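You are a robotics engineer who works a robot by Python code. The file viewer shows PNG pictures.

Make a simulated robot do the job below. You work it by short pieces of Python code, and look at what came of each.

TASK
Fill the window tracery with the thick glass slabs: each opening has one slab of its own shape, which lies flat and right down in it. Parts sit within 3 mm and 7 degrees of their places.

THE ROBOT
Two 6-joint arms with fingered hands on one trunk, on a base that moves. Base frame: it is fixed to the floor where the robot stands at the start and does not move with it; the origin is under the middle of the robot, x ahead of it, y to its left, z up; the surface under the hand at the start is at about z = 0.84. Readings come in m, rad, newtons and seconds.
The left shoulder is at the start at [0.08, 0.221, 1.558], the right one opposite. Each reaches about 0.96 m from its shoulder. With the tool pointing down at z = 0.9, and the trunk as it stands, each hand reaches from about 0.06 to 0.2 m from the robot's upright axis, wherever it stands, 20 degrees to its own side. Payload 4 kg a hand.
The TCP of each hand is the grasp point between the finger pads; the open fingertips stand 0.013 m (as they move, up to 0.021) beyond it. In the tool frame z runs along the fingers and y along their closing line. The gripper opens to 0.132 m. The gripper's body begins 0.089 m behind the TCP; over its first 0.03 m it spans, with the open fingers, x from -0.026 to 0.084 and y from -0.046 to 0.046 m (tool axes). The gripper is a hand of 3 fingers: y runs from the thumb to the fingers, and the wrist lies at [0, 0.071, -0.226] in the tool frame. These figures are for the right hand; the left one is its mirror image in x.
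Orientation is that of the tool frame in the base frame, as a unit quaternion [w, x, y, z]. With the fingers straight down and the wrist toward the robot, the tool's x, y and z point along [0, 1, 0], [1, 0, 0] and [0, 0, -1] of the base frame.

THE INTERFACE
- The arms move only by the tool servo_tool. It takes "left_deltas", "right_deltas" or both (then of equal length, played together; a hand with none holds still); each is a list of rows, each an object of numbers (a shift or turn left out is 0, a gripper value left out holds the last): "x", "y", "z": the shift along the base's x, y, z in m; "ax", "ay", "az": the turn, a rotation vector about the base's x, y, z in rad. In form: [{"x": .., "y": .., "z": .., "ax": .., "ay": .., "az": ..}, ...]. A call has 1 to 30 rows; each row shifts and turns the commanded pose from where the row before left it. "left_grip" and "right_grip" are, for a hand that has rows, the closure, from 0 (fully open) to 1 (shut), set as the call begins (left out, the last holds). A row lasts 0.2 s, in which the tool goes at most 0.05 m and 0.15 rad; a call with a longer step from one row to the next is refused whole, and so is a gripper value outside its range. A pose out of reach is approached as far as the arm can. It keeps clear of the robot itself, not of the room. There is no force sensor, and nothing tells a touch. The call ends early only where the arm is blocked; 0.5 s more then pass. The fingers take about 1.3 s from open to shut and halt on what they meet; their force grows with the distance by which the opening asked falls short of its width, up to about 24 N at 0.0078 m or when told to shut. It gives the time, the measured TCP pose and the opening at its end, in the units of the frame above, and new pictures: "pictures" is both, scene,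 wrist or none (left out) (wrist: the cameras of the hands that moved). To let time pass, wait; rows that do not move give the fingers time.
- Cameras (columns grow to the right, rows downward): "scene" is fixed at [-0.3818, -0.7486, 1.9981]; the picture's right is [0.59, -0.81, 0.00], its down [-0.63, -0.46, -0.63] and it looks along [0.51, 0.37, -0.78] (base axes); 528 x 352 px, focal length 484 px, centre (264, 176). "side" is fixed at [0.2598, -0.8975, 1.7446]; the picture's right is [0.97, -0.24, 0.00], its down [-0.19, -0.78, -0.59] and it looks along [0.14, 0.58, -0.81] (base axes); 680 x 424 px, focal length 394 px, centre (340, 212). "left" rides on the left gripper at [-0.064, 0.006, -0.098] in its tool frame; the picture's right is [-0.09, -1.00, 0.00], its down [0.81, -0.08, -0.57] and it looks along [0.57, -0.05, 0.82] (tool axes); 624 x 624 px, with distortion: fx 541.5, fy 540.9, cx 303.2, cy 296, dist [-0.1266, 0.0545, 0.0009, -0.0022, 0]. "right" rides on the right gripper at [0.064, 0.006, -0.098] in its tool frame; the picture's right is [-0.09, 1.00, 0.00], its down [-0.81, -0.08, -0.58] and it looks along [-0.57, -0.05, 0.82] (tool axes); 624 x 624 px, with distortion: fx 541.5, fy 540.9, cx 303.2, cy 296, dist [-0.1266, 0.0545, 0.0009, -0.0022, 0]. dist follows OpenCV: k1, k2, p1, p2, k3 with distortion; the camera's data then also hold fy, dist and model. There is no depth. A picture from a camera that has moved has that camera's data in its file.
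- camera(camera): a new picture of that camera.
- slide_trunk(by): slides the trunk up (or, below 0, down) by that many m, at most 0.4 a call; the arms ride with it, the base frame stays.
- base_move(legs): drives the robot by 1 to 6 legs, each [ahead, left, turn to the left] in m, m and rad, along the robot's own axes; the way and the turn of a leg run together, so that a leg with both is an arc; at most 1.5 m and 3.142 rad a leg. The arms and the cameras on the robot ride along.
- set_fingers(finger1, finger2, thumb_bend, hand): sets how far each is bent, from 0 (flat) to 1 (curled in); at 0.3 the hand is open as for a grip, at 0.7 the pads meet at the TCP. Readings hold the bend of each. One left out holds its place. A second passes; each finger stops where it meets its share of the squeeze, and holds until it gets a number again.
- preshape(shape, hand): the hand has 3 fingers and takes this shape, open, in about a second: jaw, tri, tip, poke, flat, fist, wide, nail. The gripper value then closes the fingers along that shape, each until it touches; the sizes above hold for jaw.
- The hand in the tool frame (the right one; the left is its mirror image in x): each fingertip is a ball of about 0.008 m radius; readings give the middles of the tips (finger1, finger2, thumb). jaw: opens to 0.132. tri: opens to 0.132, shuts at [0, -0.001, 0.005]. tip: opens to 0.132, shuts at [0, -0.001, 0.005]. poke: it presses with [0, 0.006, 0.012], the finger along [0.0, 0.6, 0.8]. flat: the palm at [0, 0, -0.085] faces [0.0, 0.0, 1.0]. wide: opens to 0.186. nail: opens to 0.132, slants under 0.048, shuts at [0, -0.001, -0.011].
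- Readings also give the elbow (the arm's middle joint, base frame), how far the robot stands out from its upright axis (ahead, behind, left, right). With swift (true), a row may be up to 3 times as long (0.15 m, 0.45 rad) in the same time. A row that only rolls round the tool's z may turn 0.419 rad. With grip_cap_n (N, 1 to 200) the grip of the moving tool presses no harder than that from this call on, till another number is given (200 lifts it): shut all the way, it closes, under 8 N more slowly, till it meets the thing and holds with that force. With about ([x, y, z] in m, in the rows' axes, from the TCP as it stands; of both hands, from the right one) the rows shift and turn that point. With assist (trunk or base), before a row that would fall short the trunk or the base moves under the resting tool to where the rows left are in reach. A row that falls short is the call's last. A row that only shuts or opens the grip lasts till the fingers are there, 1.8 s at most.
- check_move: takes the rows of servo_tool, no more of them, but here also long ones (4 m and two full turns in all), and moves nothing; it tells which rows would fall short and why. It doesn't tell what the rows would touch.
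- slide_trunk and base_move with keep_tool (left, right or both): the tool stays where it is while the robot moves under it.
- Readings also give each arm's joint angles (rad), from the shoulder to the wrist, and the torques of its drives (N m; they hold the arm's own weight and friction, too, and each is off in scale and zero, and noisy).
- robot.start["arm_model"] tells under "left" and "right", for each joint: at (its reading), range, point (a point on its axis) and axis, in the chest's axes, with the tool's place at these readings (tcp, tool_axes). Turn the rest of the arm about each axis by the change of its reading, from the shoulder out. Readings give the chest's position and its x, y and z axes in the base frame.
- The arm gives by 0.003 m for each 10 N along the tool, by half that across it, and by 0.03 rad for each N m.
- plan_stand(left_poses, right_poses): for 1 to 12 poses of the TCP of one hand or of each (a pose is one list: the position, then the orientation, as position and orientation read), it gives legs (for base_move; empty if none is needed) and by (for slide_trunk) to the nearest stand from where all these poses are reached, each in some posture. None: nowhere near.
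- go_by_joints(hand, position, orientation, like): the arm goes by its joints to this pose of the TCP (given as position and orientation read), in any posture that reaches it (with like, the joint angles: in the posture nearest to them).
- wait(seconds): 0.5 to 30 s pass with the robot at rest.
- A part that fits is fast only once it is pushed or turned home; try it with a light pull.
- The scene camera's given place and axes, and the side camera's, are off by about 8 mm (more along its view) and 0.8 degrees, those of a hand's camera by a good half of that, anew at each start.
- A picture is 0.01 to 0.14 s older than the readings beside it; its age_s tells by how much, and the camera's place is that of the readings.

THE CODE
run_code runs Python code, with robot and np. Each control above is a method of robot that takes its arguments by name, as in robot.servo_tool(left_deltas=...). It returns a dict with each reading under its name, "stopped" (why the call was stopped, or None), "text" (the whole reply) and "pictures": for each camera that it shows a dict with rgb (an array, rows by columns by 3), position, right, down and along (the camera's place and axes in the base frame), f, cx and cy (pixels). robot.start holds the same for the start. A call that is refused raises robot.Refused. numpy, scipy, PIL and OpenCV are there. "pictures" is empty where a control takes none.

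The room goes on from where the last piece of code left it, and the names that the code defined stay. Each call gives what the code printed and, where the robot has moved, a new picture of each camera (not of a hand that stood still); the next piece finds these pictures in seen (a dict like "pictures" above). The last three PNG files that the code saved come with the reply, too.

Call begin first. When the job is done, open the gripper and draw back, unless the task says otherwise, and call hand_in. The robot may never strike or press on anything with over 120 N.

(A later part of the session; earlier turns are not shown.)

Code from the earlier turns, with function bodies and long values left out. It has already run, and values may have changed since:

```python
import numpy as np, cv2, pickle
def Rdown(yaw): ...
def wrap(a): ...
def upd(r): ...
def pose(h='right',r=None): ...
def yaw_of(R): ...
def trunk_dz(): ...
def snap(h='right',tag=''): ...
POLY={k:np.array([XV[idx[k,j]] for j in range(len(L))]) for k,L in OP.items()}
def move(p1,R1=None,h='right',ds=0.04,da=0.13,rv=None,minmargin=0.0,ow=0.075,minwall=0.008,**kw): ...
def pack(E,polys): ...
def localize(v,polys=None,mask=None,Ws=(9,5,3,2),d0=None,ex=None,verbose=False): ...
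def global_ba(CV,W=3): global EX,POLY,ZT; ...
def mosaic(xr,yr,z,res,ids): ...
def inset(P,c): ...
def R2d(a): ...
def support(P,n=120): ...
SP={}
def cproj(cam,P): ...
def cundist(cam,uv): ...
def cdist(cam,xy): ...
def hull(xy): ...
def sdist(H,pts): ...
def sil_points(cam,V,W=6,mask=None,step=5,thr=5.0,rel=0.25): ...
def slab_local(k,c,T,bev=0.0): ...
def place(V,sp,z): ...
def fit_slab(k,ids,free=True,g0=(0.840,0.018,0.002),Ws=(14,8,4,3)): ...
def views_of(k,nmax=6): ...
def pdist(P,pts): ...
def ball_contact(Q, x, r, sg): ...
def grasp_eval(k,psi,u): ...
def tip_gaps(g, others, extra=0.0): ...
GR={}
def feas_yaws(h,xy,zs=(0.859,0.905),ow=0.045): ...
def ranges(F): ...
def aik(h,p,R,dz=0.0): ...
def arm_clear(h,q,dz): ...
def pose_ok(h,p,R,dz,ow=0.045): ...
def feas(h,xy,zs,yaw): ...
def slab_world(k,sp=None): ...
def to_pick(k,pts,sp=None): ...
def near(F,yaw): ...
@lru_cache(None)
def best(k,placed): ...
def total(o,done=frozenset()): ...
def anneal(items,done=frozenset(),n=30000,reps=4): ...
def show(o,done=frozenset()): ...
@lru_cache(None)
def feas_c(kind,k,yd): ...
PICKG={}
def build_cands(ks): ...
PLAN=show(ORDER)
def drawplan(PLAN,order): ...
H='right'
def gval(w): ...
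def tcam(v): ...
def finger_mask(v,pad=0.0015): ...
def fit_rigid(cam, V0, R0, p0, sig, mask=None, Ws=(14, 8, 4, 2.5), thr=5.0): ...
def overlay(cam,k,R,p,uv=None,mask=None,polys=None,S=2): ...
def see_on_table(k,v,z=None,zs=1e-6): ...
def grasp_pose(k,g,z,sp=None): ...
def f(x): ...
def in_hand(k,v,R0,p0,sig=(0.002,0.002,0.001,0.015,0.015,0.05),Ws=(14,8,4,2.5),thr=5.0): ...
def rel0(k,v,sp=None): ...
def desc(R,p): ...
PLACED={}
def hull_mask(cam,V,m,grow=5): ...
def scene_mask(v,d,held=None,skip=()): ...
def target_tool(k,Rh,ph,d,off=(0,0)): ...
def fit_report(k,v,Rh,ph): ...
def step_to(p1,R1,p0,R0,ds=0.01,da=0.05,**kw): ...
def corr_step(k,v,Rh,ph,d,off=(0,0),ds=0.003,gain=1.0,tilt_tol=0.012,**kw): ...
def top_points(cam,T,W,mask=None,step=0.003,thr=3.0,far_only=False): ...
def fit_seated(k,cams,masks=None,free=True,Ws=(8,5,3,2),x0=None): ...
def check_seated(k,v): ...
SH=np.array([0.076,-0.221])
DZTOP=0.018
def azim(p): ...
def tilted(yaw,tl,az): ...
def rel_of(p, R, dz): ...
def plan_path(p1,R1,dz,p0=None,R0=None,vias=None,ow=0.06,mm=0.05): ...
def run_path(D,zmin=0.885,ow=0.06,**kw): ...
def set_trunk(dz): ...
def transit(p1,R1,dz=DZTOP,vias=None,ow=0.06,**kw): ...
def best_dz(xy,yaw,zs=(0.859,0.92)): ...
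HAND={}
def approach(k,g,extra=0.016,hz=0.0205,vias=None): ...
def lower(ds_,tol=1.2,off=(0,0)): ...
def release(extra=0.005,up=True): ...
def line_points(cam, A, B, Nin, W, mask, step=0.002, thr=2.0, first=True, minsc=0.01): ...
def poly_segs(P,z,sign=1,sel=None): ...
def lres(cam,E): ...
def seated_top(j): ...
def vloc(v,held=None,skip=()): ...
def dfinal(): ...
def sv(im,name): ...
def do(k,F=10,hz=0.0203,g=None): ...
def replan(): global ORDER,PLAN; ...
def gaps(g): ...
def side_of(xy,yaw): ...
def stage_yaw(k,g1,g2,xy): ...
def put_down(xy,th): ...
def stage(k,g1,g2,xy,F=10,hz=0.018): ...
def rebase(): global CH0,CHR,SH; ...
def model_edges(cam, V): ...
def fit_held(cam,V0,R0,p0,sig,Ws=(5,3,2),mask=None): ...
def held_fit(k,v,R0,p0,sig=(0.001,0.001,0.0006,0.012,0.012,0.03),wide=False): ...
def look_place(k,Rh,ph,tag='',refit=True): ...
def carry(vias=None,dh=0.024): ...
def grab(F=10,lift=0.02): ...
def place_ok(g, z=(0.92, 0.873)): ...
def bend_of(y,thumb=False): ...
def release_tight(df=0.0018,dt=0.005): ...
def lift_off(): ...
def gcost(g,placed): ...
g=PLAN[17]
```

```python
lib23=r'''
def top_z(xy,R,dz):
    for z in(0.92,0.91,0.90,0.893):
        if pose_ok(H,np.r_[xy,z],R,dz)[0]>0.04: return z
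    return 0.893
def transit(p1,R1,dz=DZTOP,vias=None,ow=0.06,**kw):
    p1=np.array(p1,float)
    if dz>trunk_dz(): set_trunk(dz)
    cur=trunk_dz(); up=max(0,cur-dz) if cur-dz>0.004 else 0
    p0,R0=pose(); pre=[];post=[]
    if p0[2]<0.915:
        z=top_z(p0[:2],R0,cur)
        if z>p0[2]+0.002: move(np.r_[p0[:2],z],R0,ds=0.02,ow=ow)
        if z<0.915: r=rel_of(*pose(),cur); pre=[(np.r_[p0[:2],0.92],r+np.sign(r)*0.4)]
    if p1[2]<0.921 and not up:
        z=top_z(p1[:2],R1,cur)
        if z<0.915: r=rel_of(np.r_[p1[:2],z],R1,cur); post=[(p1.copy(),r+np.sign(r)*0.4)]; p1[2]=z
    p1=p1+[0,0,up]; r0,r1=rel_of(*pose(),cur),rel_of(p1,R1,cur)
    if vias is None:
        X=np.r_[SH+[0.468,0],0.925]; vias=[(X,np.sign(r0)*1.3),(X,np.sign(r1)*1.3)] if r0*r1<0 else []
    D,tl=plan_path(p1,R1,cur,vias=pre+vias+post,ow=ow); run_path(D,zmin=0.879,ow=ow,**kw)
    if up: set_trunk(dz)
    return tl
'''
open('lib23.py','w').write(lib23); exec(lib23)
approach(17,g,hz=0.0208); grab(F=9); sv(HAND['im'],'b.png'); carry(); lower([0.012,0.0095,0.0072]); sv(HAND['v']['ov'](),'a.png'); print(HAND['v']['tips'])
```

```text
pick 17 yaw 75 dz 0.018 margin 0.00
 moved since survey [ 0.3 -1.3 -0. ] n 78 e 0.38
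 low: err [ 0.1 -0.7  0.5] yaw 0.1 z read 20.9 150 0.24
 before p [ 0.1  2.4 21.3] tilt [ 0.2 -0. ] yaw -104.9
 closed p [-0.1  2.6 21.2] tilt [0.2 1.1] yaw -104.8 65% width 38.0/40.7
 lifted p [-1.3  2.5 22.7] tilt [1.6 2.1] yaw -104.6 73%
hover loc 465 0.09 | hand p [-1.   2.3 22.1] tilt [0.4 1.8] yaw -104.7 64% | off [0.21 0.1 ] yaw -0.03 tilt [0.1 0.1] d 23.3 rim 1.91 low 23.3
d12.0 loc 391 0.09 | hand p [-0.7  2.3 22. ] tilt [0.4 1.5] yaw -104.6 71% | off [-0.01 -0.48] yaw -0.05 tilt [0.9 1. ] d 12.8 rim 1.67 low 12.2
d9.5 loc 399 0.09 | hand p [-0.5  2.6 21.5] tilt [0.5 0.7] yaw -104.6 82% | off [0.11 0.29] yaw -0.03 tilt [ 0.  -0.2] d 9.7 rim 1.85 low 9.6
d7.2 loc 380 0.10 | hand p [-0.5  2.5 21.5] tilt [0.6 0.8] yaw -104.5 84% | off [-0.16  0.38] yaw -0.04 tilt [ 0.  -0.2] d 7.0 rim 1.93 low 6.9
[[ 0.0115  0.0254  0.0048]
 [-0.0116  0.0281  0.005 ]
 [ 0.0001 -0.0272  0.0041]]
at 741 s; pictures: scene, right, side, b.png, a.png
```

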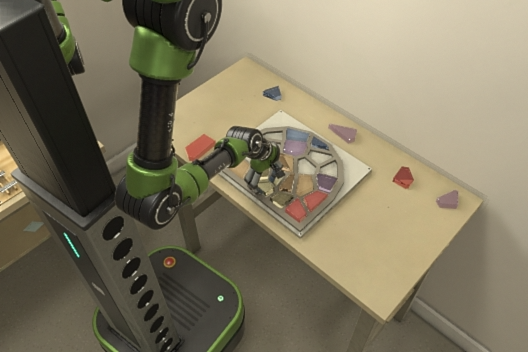

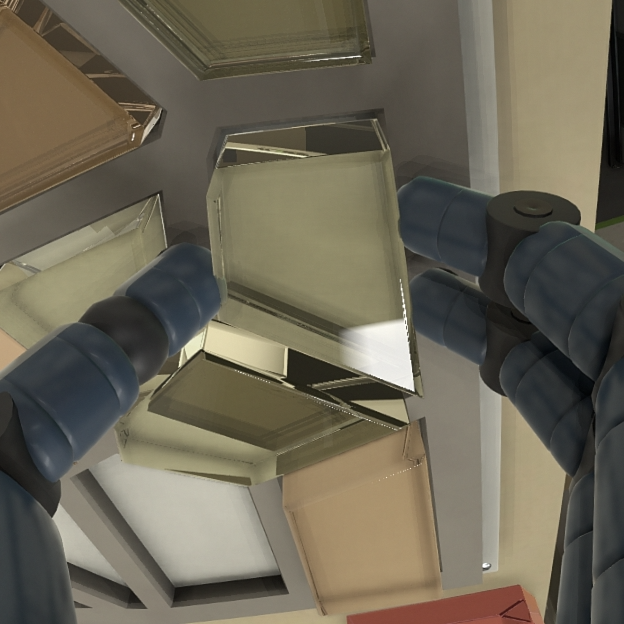

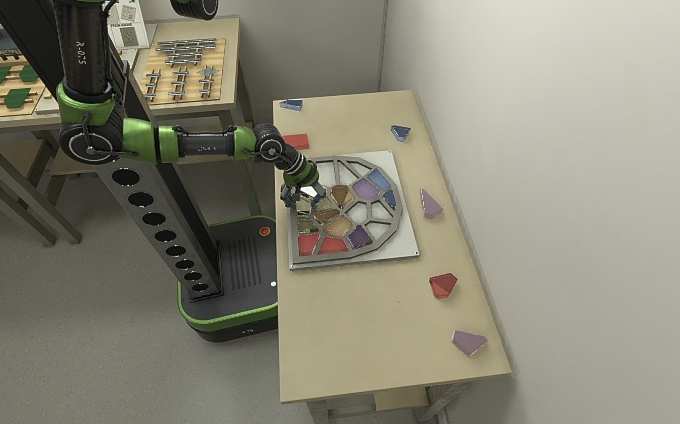

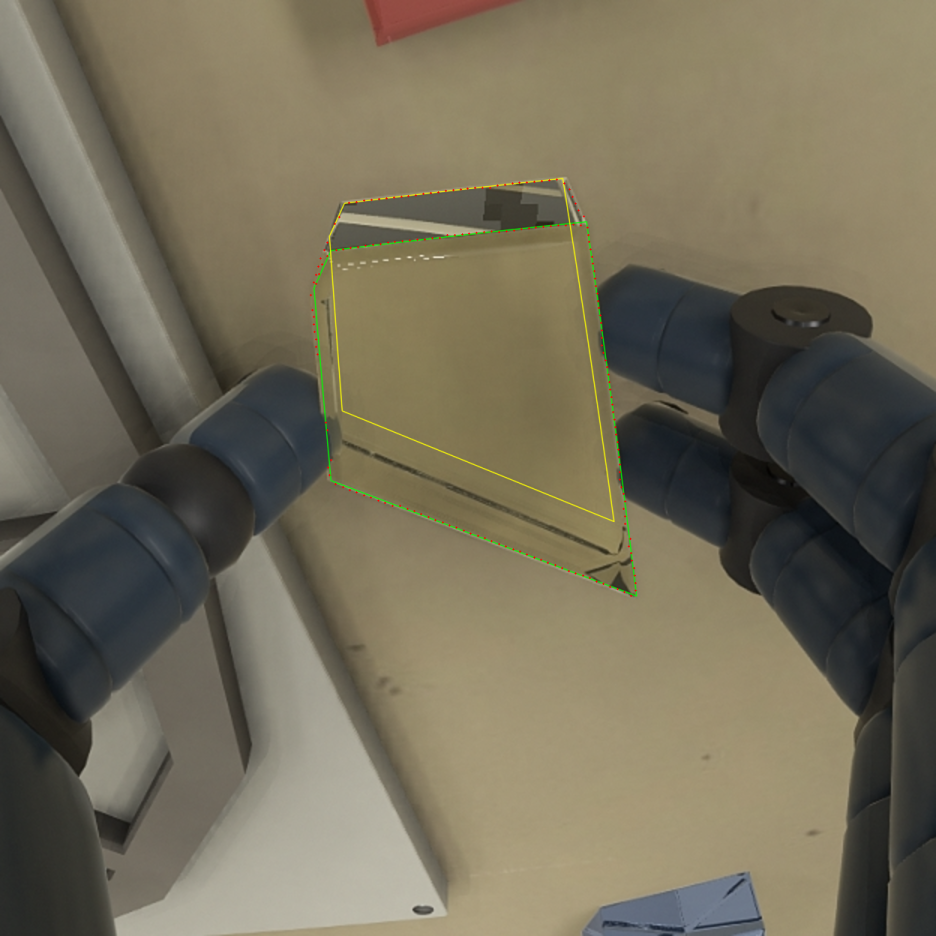

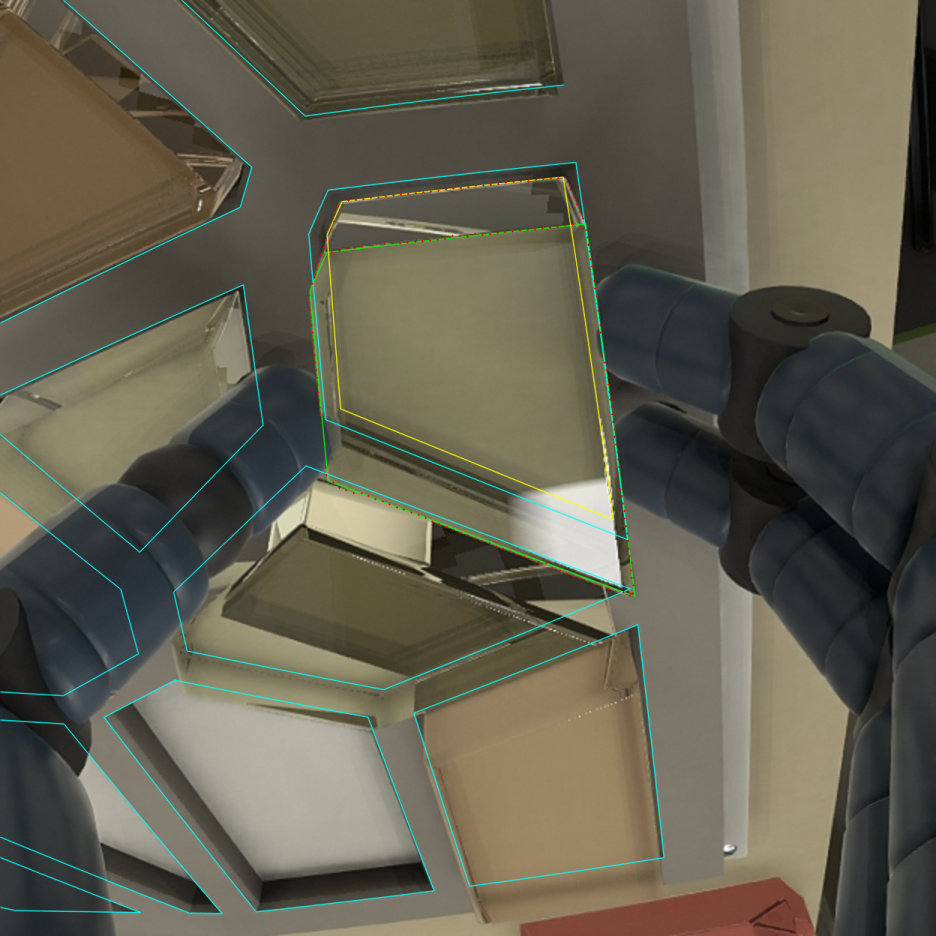

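```python
lower([0.0062]); release_tight(df=0.0045,dt=0.002); lift_off()
```

```text
d6.2 loc 358 0.10 | hand p [-0.6  2.4 21.5] tilt [0.7 1. ] yaw -104.6 80% | off [-1.06 -0.19] yaw -0.03 tilt [ 0.  -0.2] d 6.4 rim 1.11 low 6.3
 bend [0.6, 0.58, 0.58] -> [0.567 0.55  0.577]
 tips [ 25.4  28.1 -27.2] -> [ 32.1  32.1 -29.9] z [4.5 4.6 4.6]
seated 17 loc 452 0.10 flat fit: off [-0.59 -0.44] yaw 0.50 inl 52/52 | free: dz corners [-0.   0.2 -0.4 -0.7 -0.1] inl 52/53
seated 17 loc 579 0.10 flat fit: off [-0.7 -0.5] yaw 0.69 inl 58/58 | free: dz corners [-0.5 -0.7 -0.4 -0.  -0.4] inl 58/58
at 747 s; pictures: scene, right, side, b.png, a.png
```

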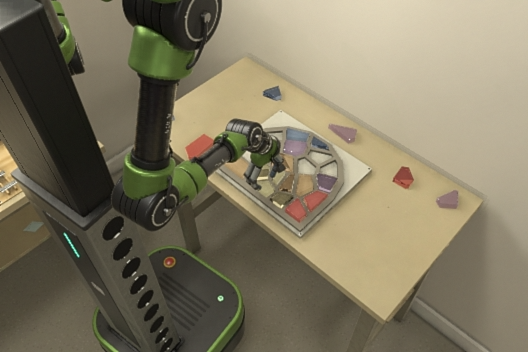

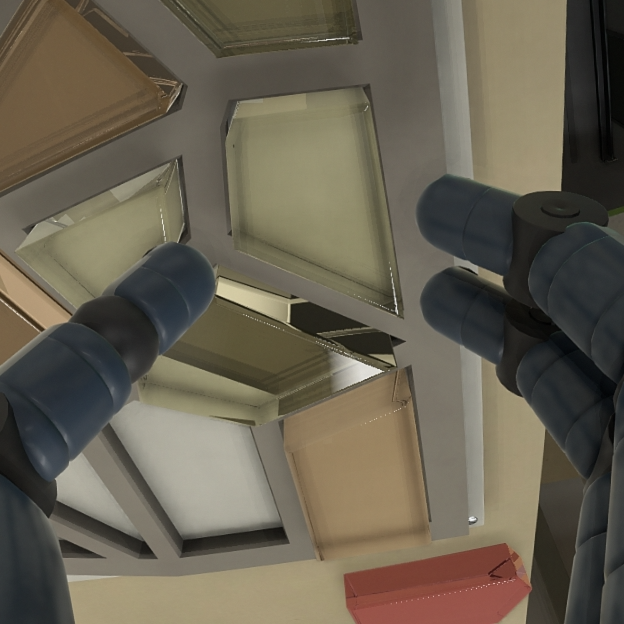

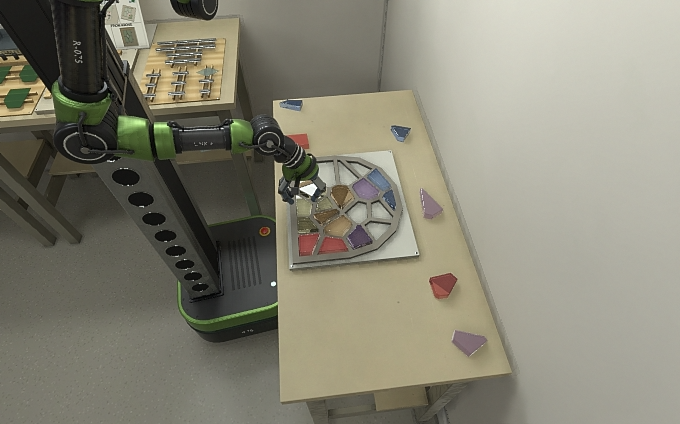

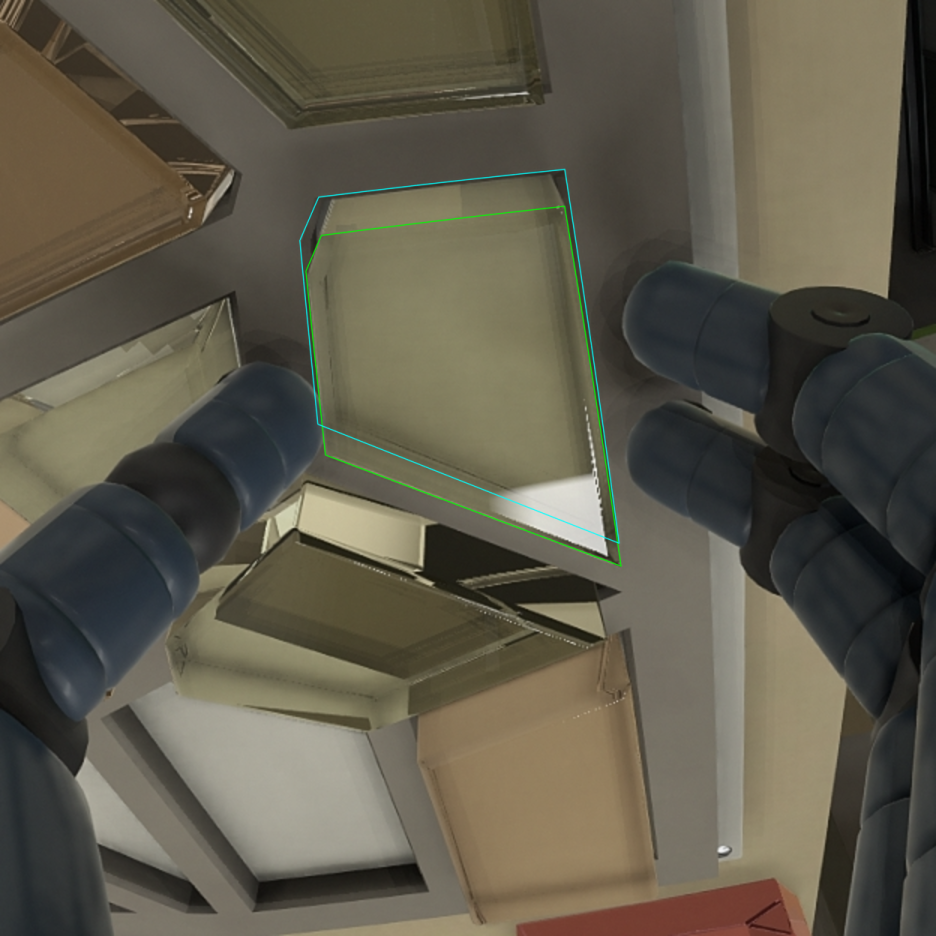

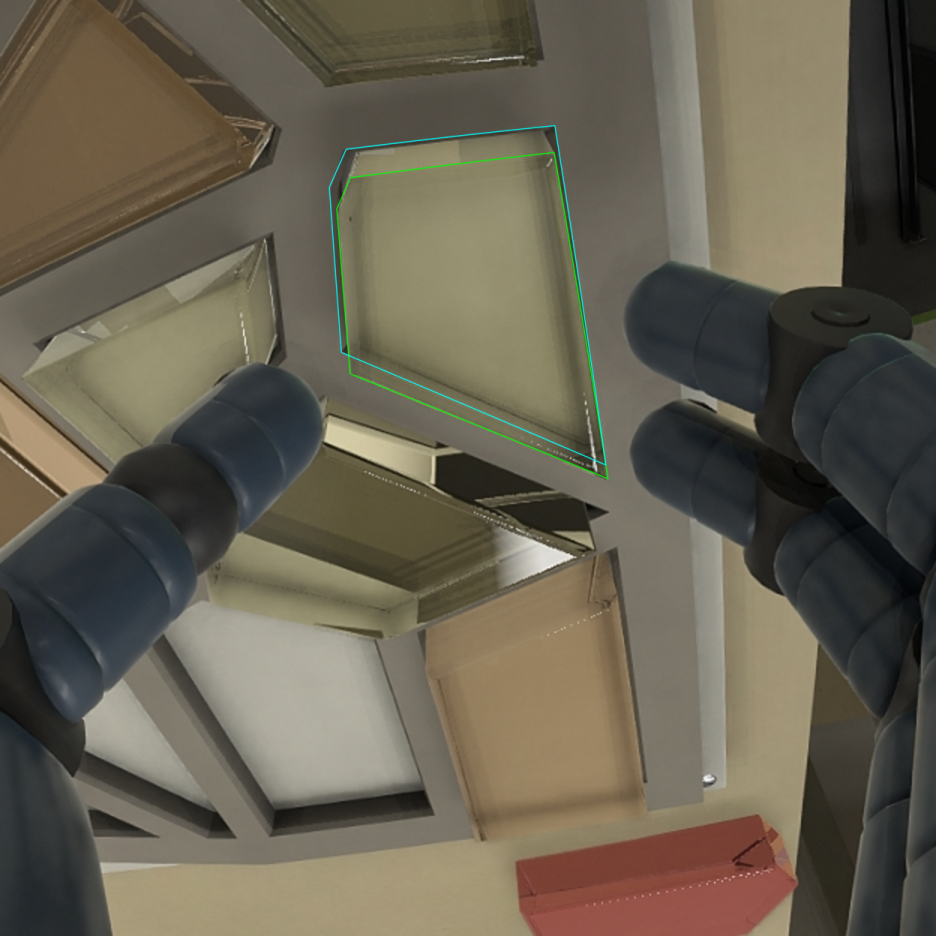

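```python
g=PLAN[2]; print(gaps(g),[pose_ok(H,np.r_[g['c'],z],Rdown(g['psi']),DZTOP)[0] for z in(0.875,0.92)],np.degrees(PICKG[2]['psi']))
sv(stage(2,PICKG[2],g,(0.39,-0.57),F=16),'b.png')
approach(2,g,hz=0.0203); grab(F=15); carry(); lower([0.012,0.0095,0.0068]); sv(HAND['v']['ov'](),'a.png'); print(HAND['v']['tips'])
```

```text
{1: array([-1.4, -1.3, 68.2])} [np.float64(0.6788918334799199), np.float64(0.6024347321502486)] -9.0
pick 2 yaw -95 dz 0.018 margin 0.84
 moved since survey [-1.3 -0.   0.1] n 148 e 0.16
 low: err [0.6 0.6 1.1] yaw 0.1 z read 19.7 236 0.25
 low: err [-0.1  0.1 -0.5] yaw 0.1 z read 17.3 239 0.24
 before p [-0.1  1.  17.5] tilt [0.2 0. ] yaw 81.1
 closed p [-0.3  1.1 17.6] tilt [0.8 0.3] yaw 81.0 85% width 48.9/53.2
 lifted p [-0.3  1.2 17.7] tilt [0.9 0.8] yaw 80.9 89%
 stage yaw -140 margin 0.34
 in hand p [ 0.1  0.9 17.6] tilt [0.  0.5] yaw 80.9 244
 staged [ 1.1 -0.3  0.3] 175 0.30
pick 2 yaw 31 dz 0.018 margin 0.34
 moved since survey [0.2 0.  0. ] n 152 e 0.26
 low: err [ 0.3 -0.3  0.7] yaw 0.1 z read 20.4 224 0.24
 before p [ 0.3 -1.2 21. ] tilt [-0.1  0.5] yaw -98.9
 closed p [ 0.1 -0.8 20.6] tilt [0.2 0.5] yaw -99.1 88% width 49.6/53.2
 lifted p [ 0.1 -1.  20.9] tilt [0.3 0.8] yaw -99.2 79%
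hover loc 87 0.05 | hand p [ 0.2 -1.1 20.8] tilt [-0.   0.7] yaw -99.0 89% | off [-0.09  0.31] yaw -0.23 tilt [0.4 0.5] d 24.0 rim 1.76 low 23.4
d12.0 loc 103 0.10 | hand p [ 0.2 -1.2 20.8] tilt [-0.   0.6] yaw -99.0 90% | off [ 0.21 -0.37] yaw 0.19 tilt [0.2 0.3] d 12.5 rim 1.69 low 12.2
d9.5 loc 104 0.11 | hand p [ 0.2 -1.2 20.8] tilt [-0.   0.7] yaw -99.0 91% | off [ 0.39 -0.19] yaw 0.19 tilt [0.2 0.3] d 9.7 rim 1.58 low 9.4
d6.8 loc 102 0.12 | hand p [ 0.2 -1.2 20.8] tilt [-0.   0.6] yaw -99.0 91% | off [-0.52  0.19] yaw -0.32 tilt [0.3 0.3] d 6.5 rim 1.4 low 6.1
[[ 0.0118  0.0337  0.0055]
 [-0.0123  0.0323  0.0042]
 [ 0.0001 -0.033   0.004 ]]
at 823 s; pictures: scene, right, side, b.png, a.png
```

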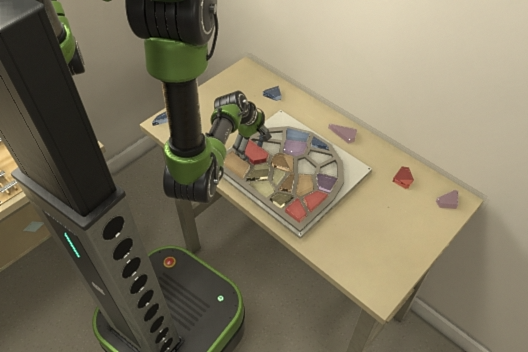

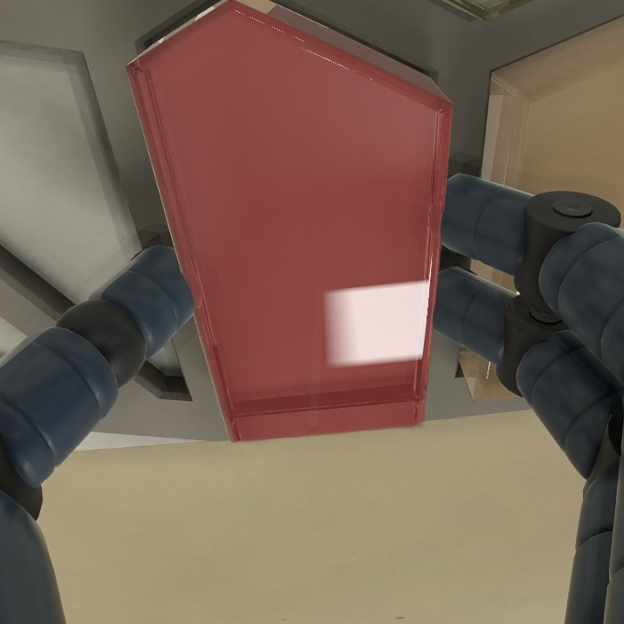

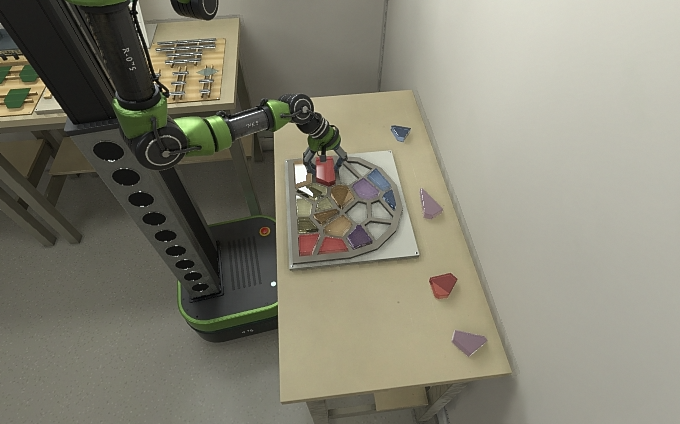

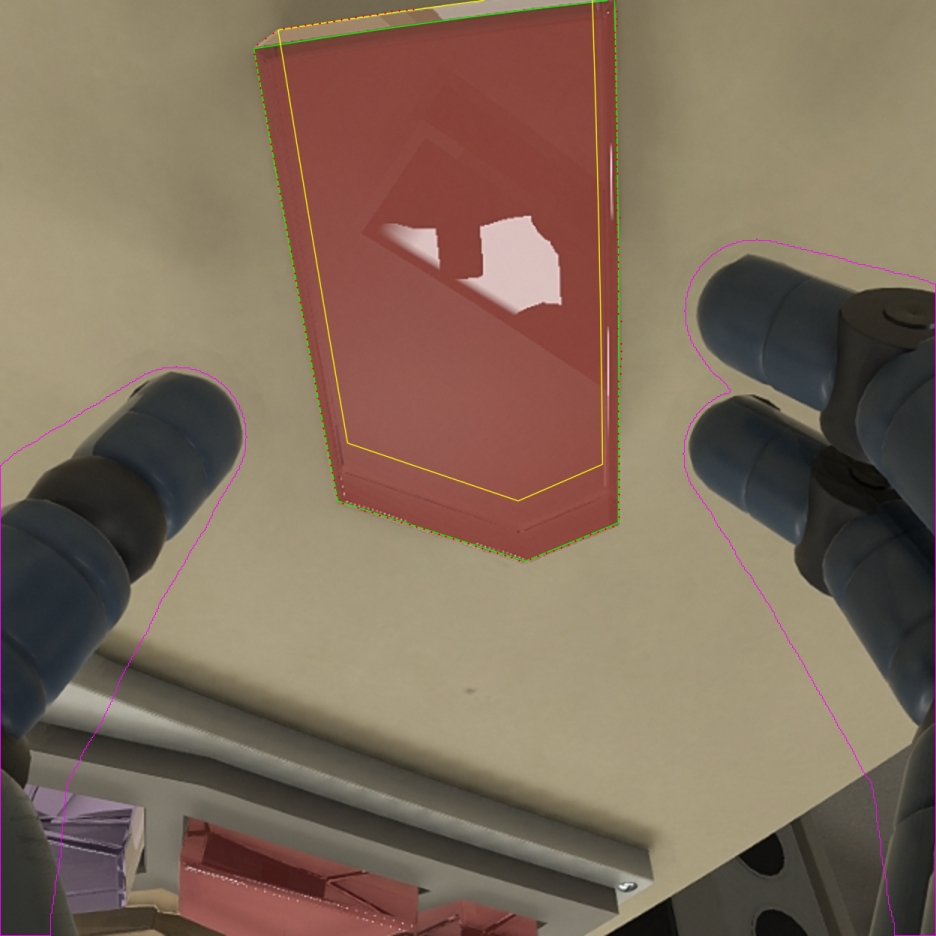

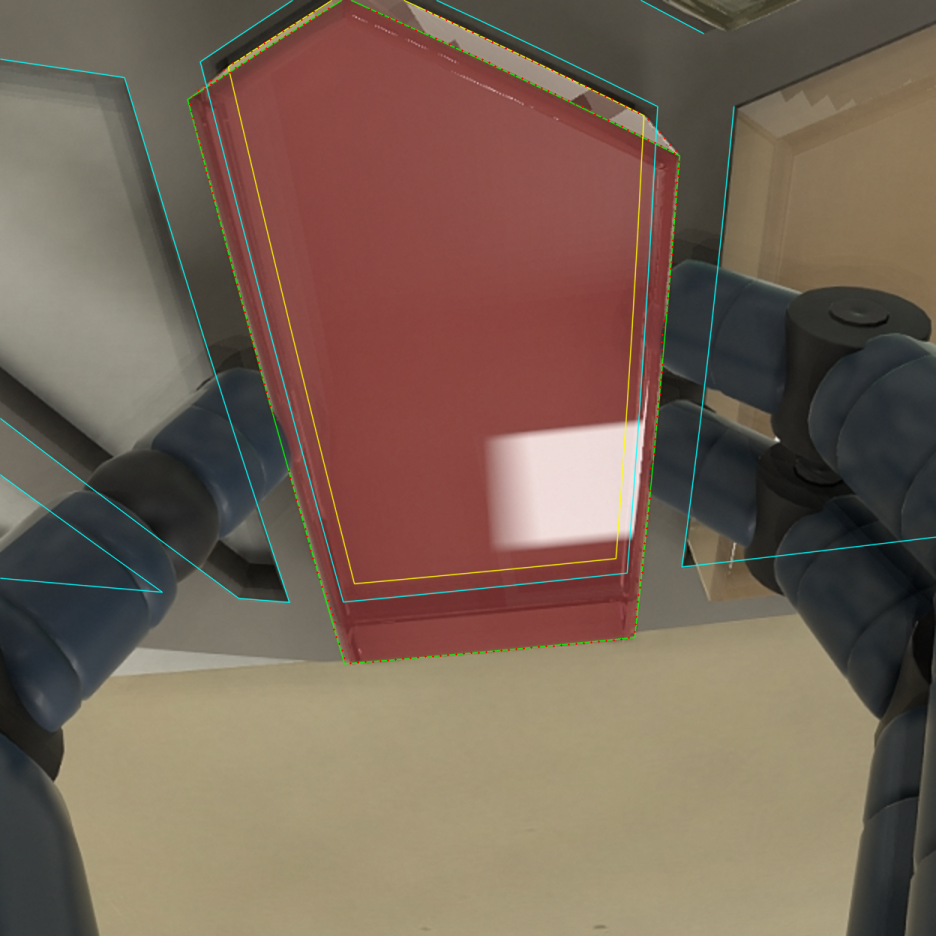

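```python
release_tight(df=0.002,dt=0.005); lift_off()
g3=grasp_eval(3,np.radians(-172),-0.002); print(np.degrees(g3['ang']),g3['com'],gaps(g3)); p,R=grasp_pose(3,g3,0.86); print(best_dz(p[:2],yaw_of(R)))
approach(3,g3,hz=0.0203); grab(F=11); sv(HAND['im'],'b.png')
```

```text
bend [0.55, 0.55, 0.55] -> [0.532 0.54  0.524]
 tips [ 33.7  32.3 -33. ] -> [ 35.4  34.  -37.9] z [4.9 5.3 3.9]
seated 2 loc 154 0.13 flat fit: off [0.55 0.56] yaw -0.29 inl 81/85 | free: dz corners [-0.   0.   0.4  0.4  0.1] inl 84/84
seated 2 loc 207 0.07 flat fit: off [0.26 0.28] yaw 0.02 inl 85/90 | free: dz corners [-0.1 -0.5 -1.3 -1.  -0.3] inl 90/90
[-16.4827 -16.4827 -16.0385] 0.00040512970272310004 {2: array([-1.5, -1.5, 52. ])}
(np.float64(0.32969999999999994), np.float64(-0.0020000000000000018), np.float64(0.1626653202672692))
pick 3 yaw -178 dz -0.002 margin 0.16
 moved since survey [-0.3  1.1  0.1] n 127 e 0.29
 low: err [-0.2 -0.5 -0.4] yaw 0.2 z read 19.5 182 0.04
 before p [ 1.8 -0.2 19.9] tilt [ 0.1 -0.1] yaw -81.8
 closed p [ 2.3 -0.7 19.8] tilt [ 0.1 -0.2] yaw -81.5 74% width 35.5/39.4
 lifted p [ 1.9 -0.4 20.8] tilt [1.6 0.1] yaw -81.4 74%
at 852 s; pictures: scene, right, left, side, a.png, b.png
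```

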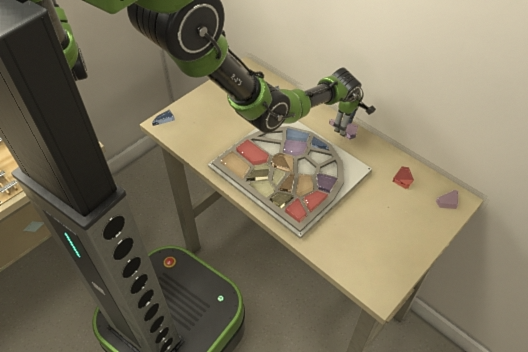

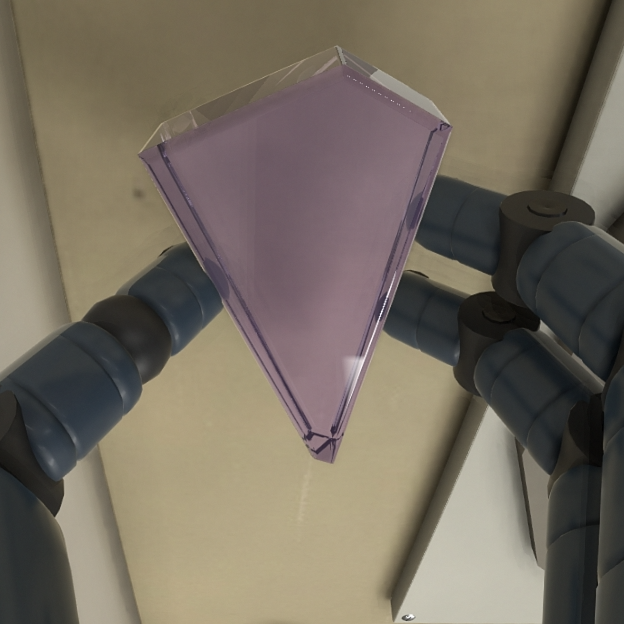

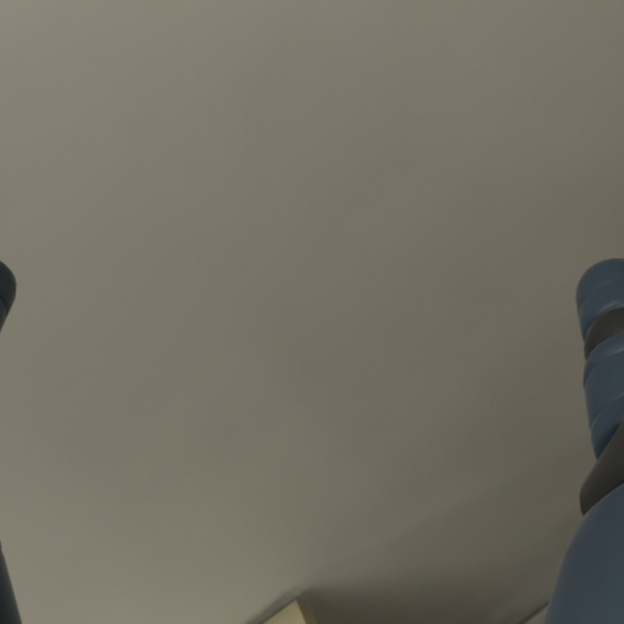

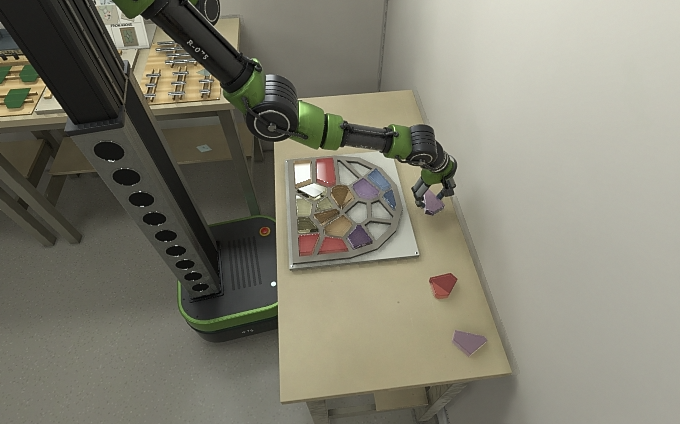

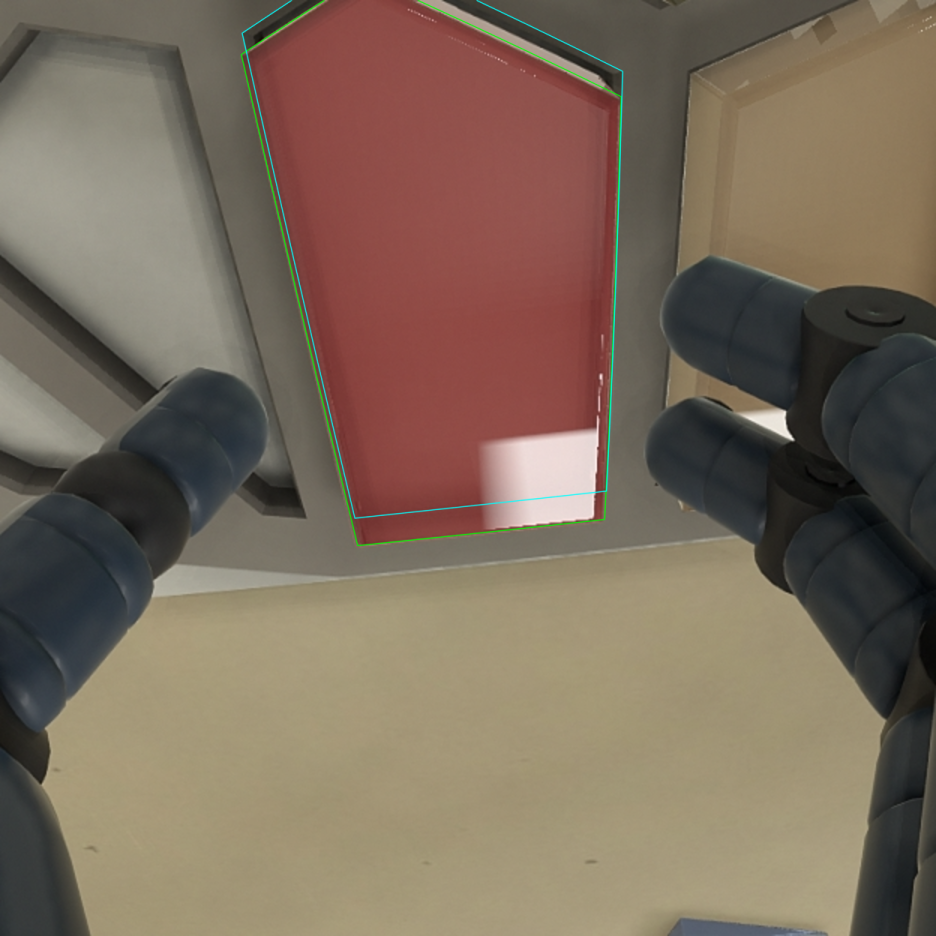

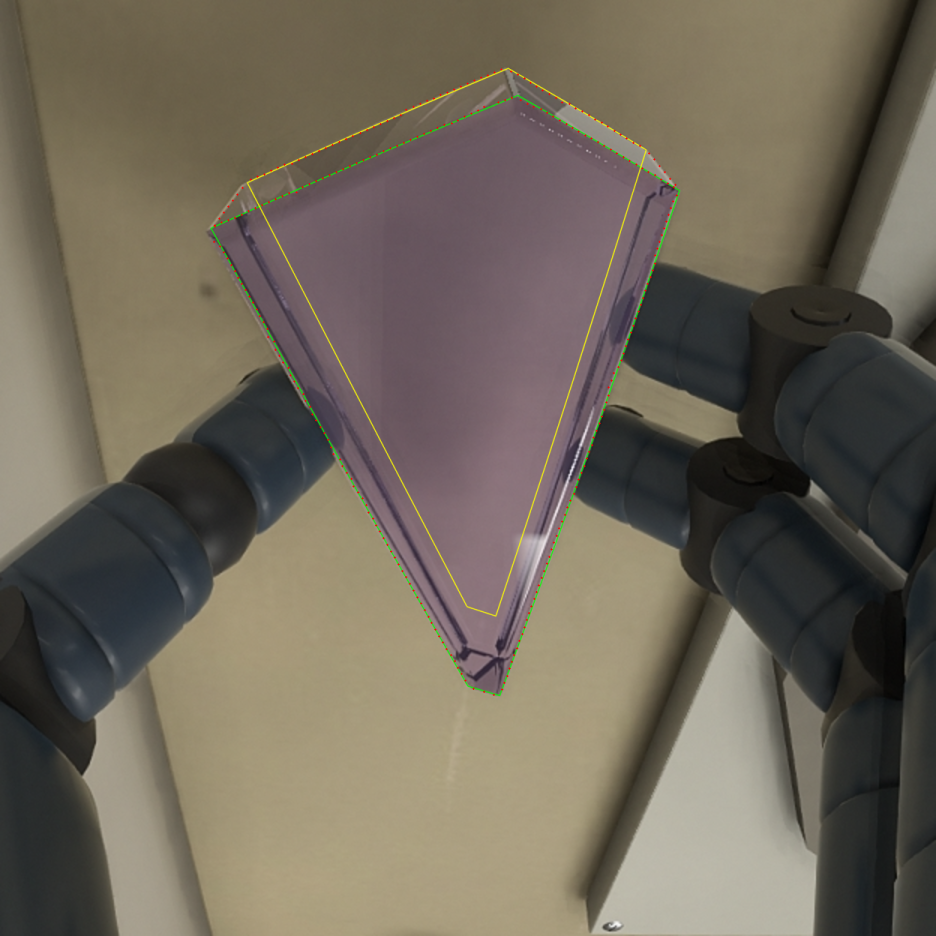

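```python
transit([0.50,-0.22,0.925],Rdown(np.radians(-140)),ow=0.035)
r=upd(robot.base_move(legs=[[0,-0.08,0]])); rebase()
v=snap(); o=held_fit(3,v,HAND['R'],HAND['p']); print(desc(*o[:2]),o[2]); HAND.update(R=o[0],p=o[1])
print([pose_ok(H,np.r_[g3['c'],z],Rdown(g3['psi']),DZTOP)[0] for z in(0.875,0.92)])
carry(); lower([0.012,0.0095,0.0068]); sv(HAND['v']['ov'](),'a.png'); print(HAND['v']['tips'])
```

```text
base [0.0021, -0.0777, -0.002] fk err [-2.8359 -0.0329  2.2579]
p [ 2.1 -0.5 20.9] tilt [1.1 0.4] yaw -81.7 79
[np.float64(0.3355527991864209), np.float64(0.2826720130574283)]
hover loc 181 0.09 | hand p [ 3.3 -0.4 20.7] tilt [-0.8  0.4] yaw -82.0 77% | off [-0.13 -2.11] yaw 0.65 tilt [-0.1  2.2] d 25.5 rim 0.09 low 23.2
d12.0 loc 183 0.09 | hand p [ 3.4 -0.4 20.7] tilt [-0.9  0.4] yaw -82.1 84% | off [0.04 0.66] yaw 0.19 tilt [-0.  -0.2] d 12.4 rim 1.6 low 12.3
d9.5 loc 193 0.09 | hand p [ 3.4 -0.5 20. ] tilt [-0.6  0. ] yaw -82.1 83% | off [-0.2  -0.32] yaw 0.18 tilt [-0.  -0.2] d 9.1 rim 1.75 low 9.0
d6.8 loc 185 0.11 | hand p [ 3.4 -0.5 20. ] tilt [-0.6  0. ] yaw -82.1 84% | off [-0.07 -0.09] yaw -0.33 tilt [ 0.  -0.1] d 6.8 rim 1.88 low 6.7
[[ 0.0119  0.0278  0.0037]
 [-0.012   0.0213  0.0052]
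 [-0.0003 -0.0264  0.0038]]
at 878 s; pictures: scene, right, left, side, a.png
```

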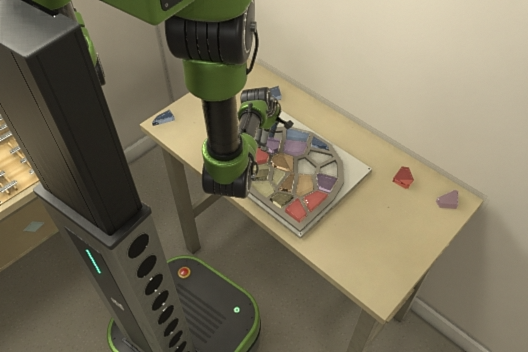

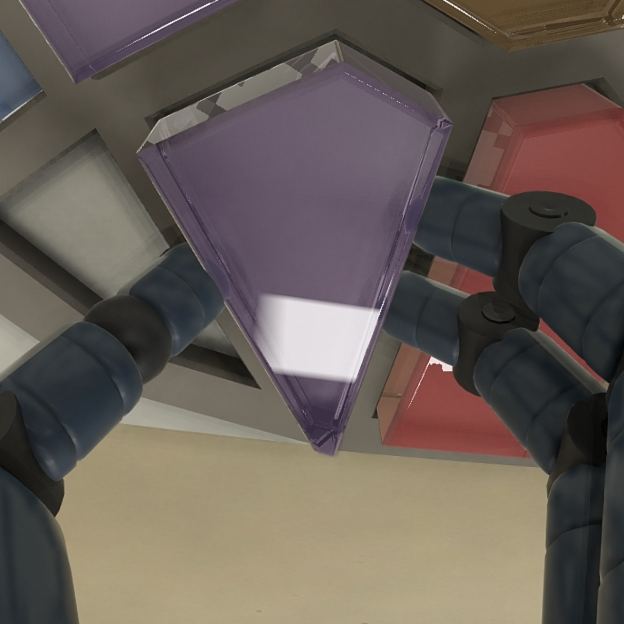

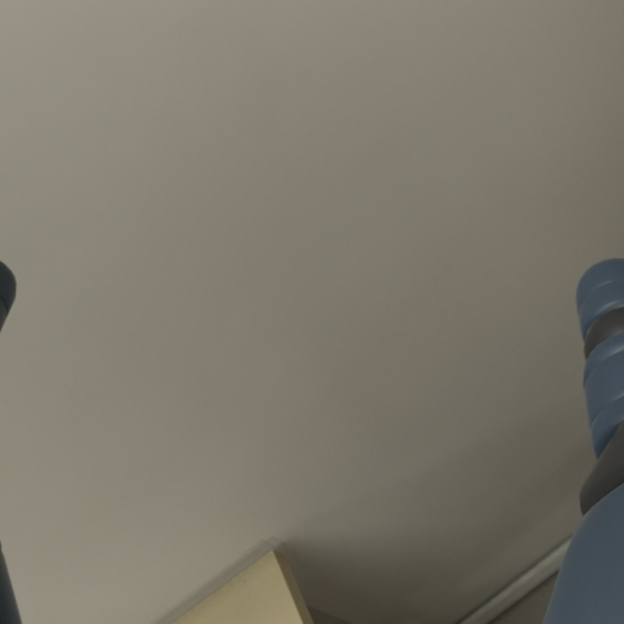

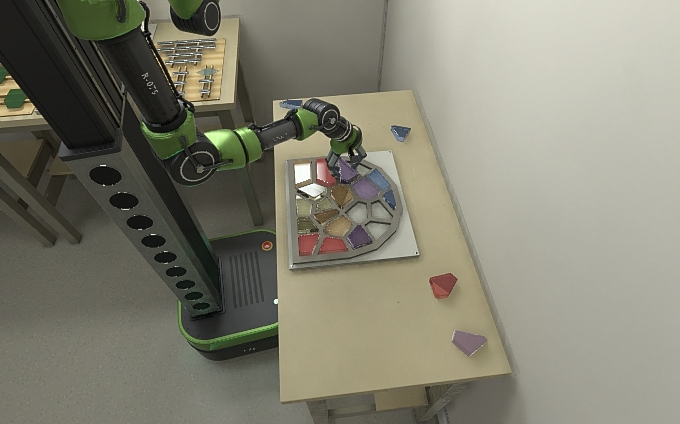

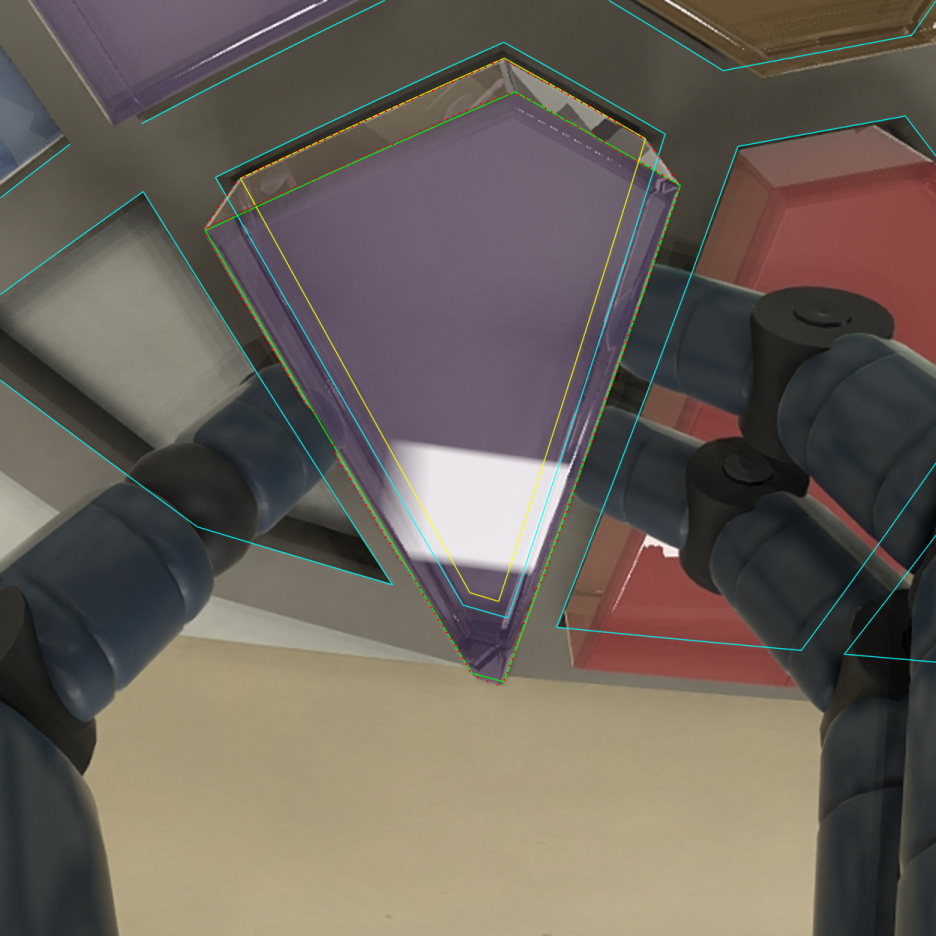

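```python
release_tight(df=0.002,dt=0.005); lift_off()
feas_c.cache_clear(); rem=[k for k in POLY if k not in PLACED]; build_cands(rem)
for k in(8,9,10):
    print(k,'pick:'); seen_=set()
    for g in sorted(GR[k],key=lambda g:g['b0']):
        key=round(np.degrees(g['psi'])/20)
        if key in seen_: continue
        seen_.add(key); a=feas_c('pick',k,int(round(np.degrees(wrap(g['psi']+SP[k][2]))))); b=feas_c('place',k,int(round(np.degrees(g['psi']))))
        print('   psi %4.0f yaw %4.0f u %3.0f w %3.0f ang %s com %.1f cor %.1f'%(np.degrees(g['psi']),np.degrees(wrap(g['psi']+SP[k][2])),g['u']*1e3,g['w']*1e3,np.degrees(g['ang']).round(),g['com']*1e3,g['corner']*1e3),'pick',a,'place',b,sorted(g['conf']),sorted(g['tconf']))
        if len(seen_)>7: break
```

```text
bend [0.58, 0.62, 0.59] -> [0.567 0.607 0.564]
 tips [ 27.8  21.3 -26.4] -> [ 31.   23.  -31.8] z [4.  5.4 4. ]
seated 3 loc 229 0.11 flat fit: off [ 0.6  -0.86] yaw -0.10 inl 73/77 | free: dz corners [ 0.6 -0.9 -0.9  0.6  0.8] inl 75/77
seated 3 loc 282 0.12 flat fit: off [ 0.51 -0.93] yaw -0.14 inl 77/83 | free: dz corners [-1.2 -1.5 -1.5 -1.4 -1.3] inl 82/83
8 pick:
   psi    3 yaw   47 u   2 w  43 ang [15. 15. 17.] com 0.4 cor 12.3 pick (False, -0.24) place (False, 0.02) [6, 10] [10]
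   psi  -96 yaw  -52 u  -4 w  59 ang [-17. -17. -16.] com 1.6 cor 5.1 pick (False, 0) place (True, 0.02) [7, 9] [7]
   psi -177 yaw -133 u  -6 w  40 ang [-17. -17. -15.] com 3.6 cor 4.2 pick (False, -0.18) place (False, 0.02) [6, 10] [6]
   psi  177 yaw -139 u  -4 w  41 ang [-11. -11. -21.] com 1.5 cor 5.8 pick (False, -0.18) place (False, 0.02) [6, 10] [6]
   psi  -90 yaw  -46 u  -2 w  60 ang [-23. -23. -10.] com 0.5 cor 7.8 pick (False, 0) place (True, 0.02) [7, 9] [7]
   psi   42 yaw   86 u  -4 w  44 ang [-24. -24. -25.] com 0.5 cor 9.2 pick (True, -0.12) place (True, 0.02) [6, 9] [9]
   psi  147 yaw -169 u  10 w  59 ang [19. 19. -1.] com 8.4 cor 3.1 pick (True, -0.12) place (True, 0.02) [10] []
   psi   12 yaw   56 u   2 w  44 ang [ 6.  6. 26.] com 0.1 cor 6.6 pick (False, -0.18) place (False, 0.02) [6, 10] [10]
9 pick:
   psi  -60 yaw   59 u   0 w  50 ang [3. 3. 3.] com 0.4 cor 4.2 pick (False, 0) place (True, 0.02) [10] [10]
   psi  -48 yaw   71 u   0 w  52 ang [-9. -9. 15.] com 0.2 cor 7.5 pick (False, 0) place (True, 0.02) [10] [10]
   psi  -72 yaw   47 u  -6 w  52 ang [15. 15. -9.] com 6.5 cor 2.1 pick (False, 0) place (True, 0.02) [10] [10]
   psi   42 yaw  161 u   4 w  46 ang [25. 25. 26.] com 0.3 cor 11.1 pick (True, -0.12) place (True, 0.02) [8, 12] [12]
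   psi -138 yaw  -19 u  -4 w  46 ang [-26. -26. -25.] com 0.3 cor 4.5 pick (False, 0) place (True, 0.02) [8, 12] [8]
   psi  177 yaw  -64 u   2 w  58 ang [19. 19. 29.] com 1.4 cor 4.0 pick (False, -0.24) place (False, 0.02) [12] []
   psi   96 yaw -145 u   2 w  48 ang [ 21. -29. -27.] com 4.2 cor 2.7 pick (True, -0.12) place (True, 0.02) [8, 10] []
10 pick:
   psi  120 yaw   87 u   2 w  54 ang [3. 3. 3.] com 1.6 cor 4.4 pick (True, -0.06) place (True, 0.02) [9, 11] [9]
   psi  108 yaw   75 u   0 w  56 ang [15. 15. -9.] com 0.5 cor 7.8 pick (True, -0.06) place (True, 0.02) [9, 11] [9]
   psi -135 yaw -168 u  -4 w  64 ang [-15. -15. -12.] com 2.0 cor 4.3 pick (True, -0.06) place (True, 0.02) [7, 13] [7]
   psi  144 yaw  111 u  -4 w  49 ang [-21. -21. -22.] com 0.8 cor 5.7 pick (True, -0.06) place (True, 0.02) [8, 11] [8]
   psi    9 yaw  -24 u  -4 w  53 ang [-23. -23. -21.] com 0.8 cor 7.9 pick (False, -0.18) place (False, 0.02) [8, 13] [13]
   psi -129 yaw -162 u  -8 w  63 ang [-21. -21.  -6.] com 5.9 cor 4.1 pick (True, -0.06) place (True, 0.02) [7, 13] [7]
   psi  -81 yaw -114 u  -4 w  56 ang [ 18. -24. -24.] com 1.8 cor 4.3 pick (False, -0.06) place (True, 0.02) [9, 11, 12] [11]
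   psi  -36 yaw  -69 u   8 w  46 ang [22. 22. 21.] com 4.8 cor 2.9 pick (False, -0.18) place (False, 0.02) [8, 11] [11]
at 882 s; pictures: scene, right, side, b.png, a.png
```

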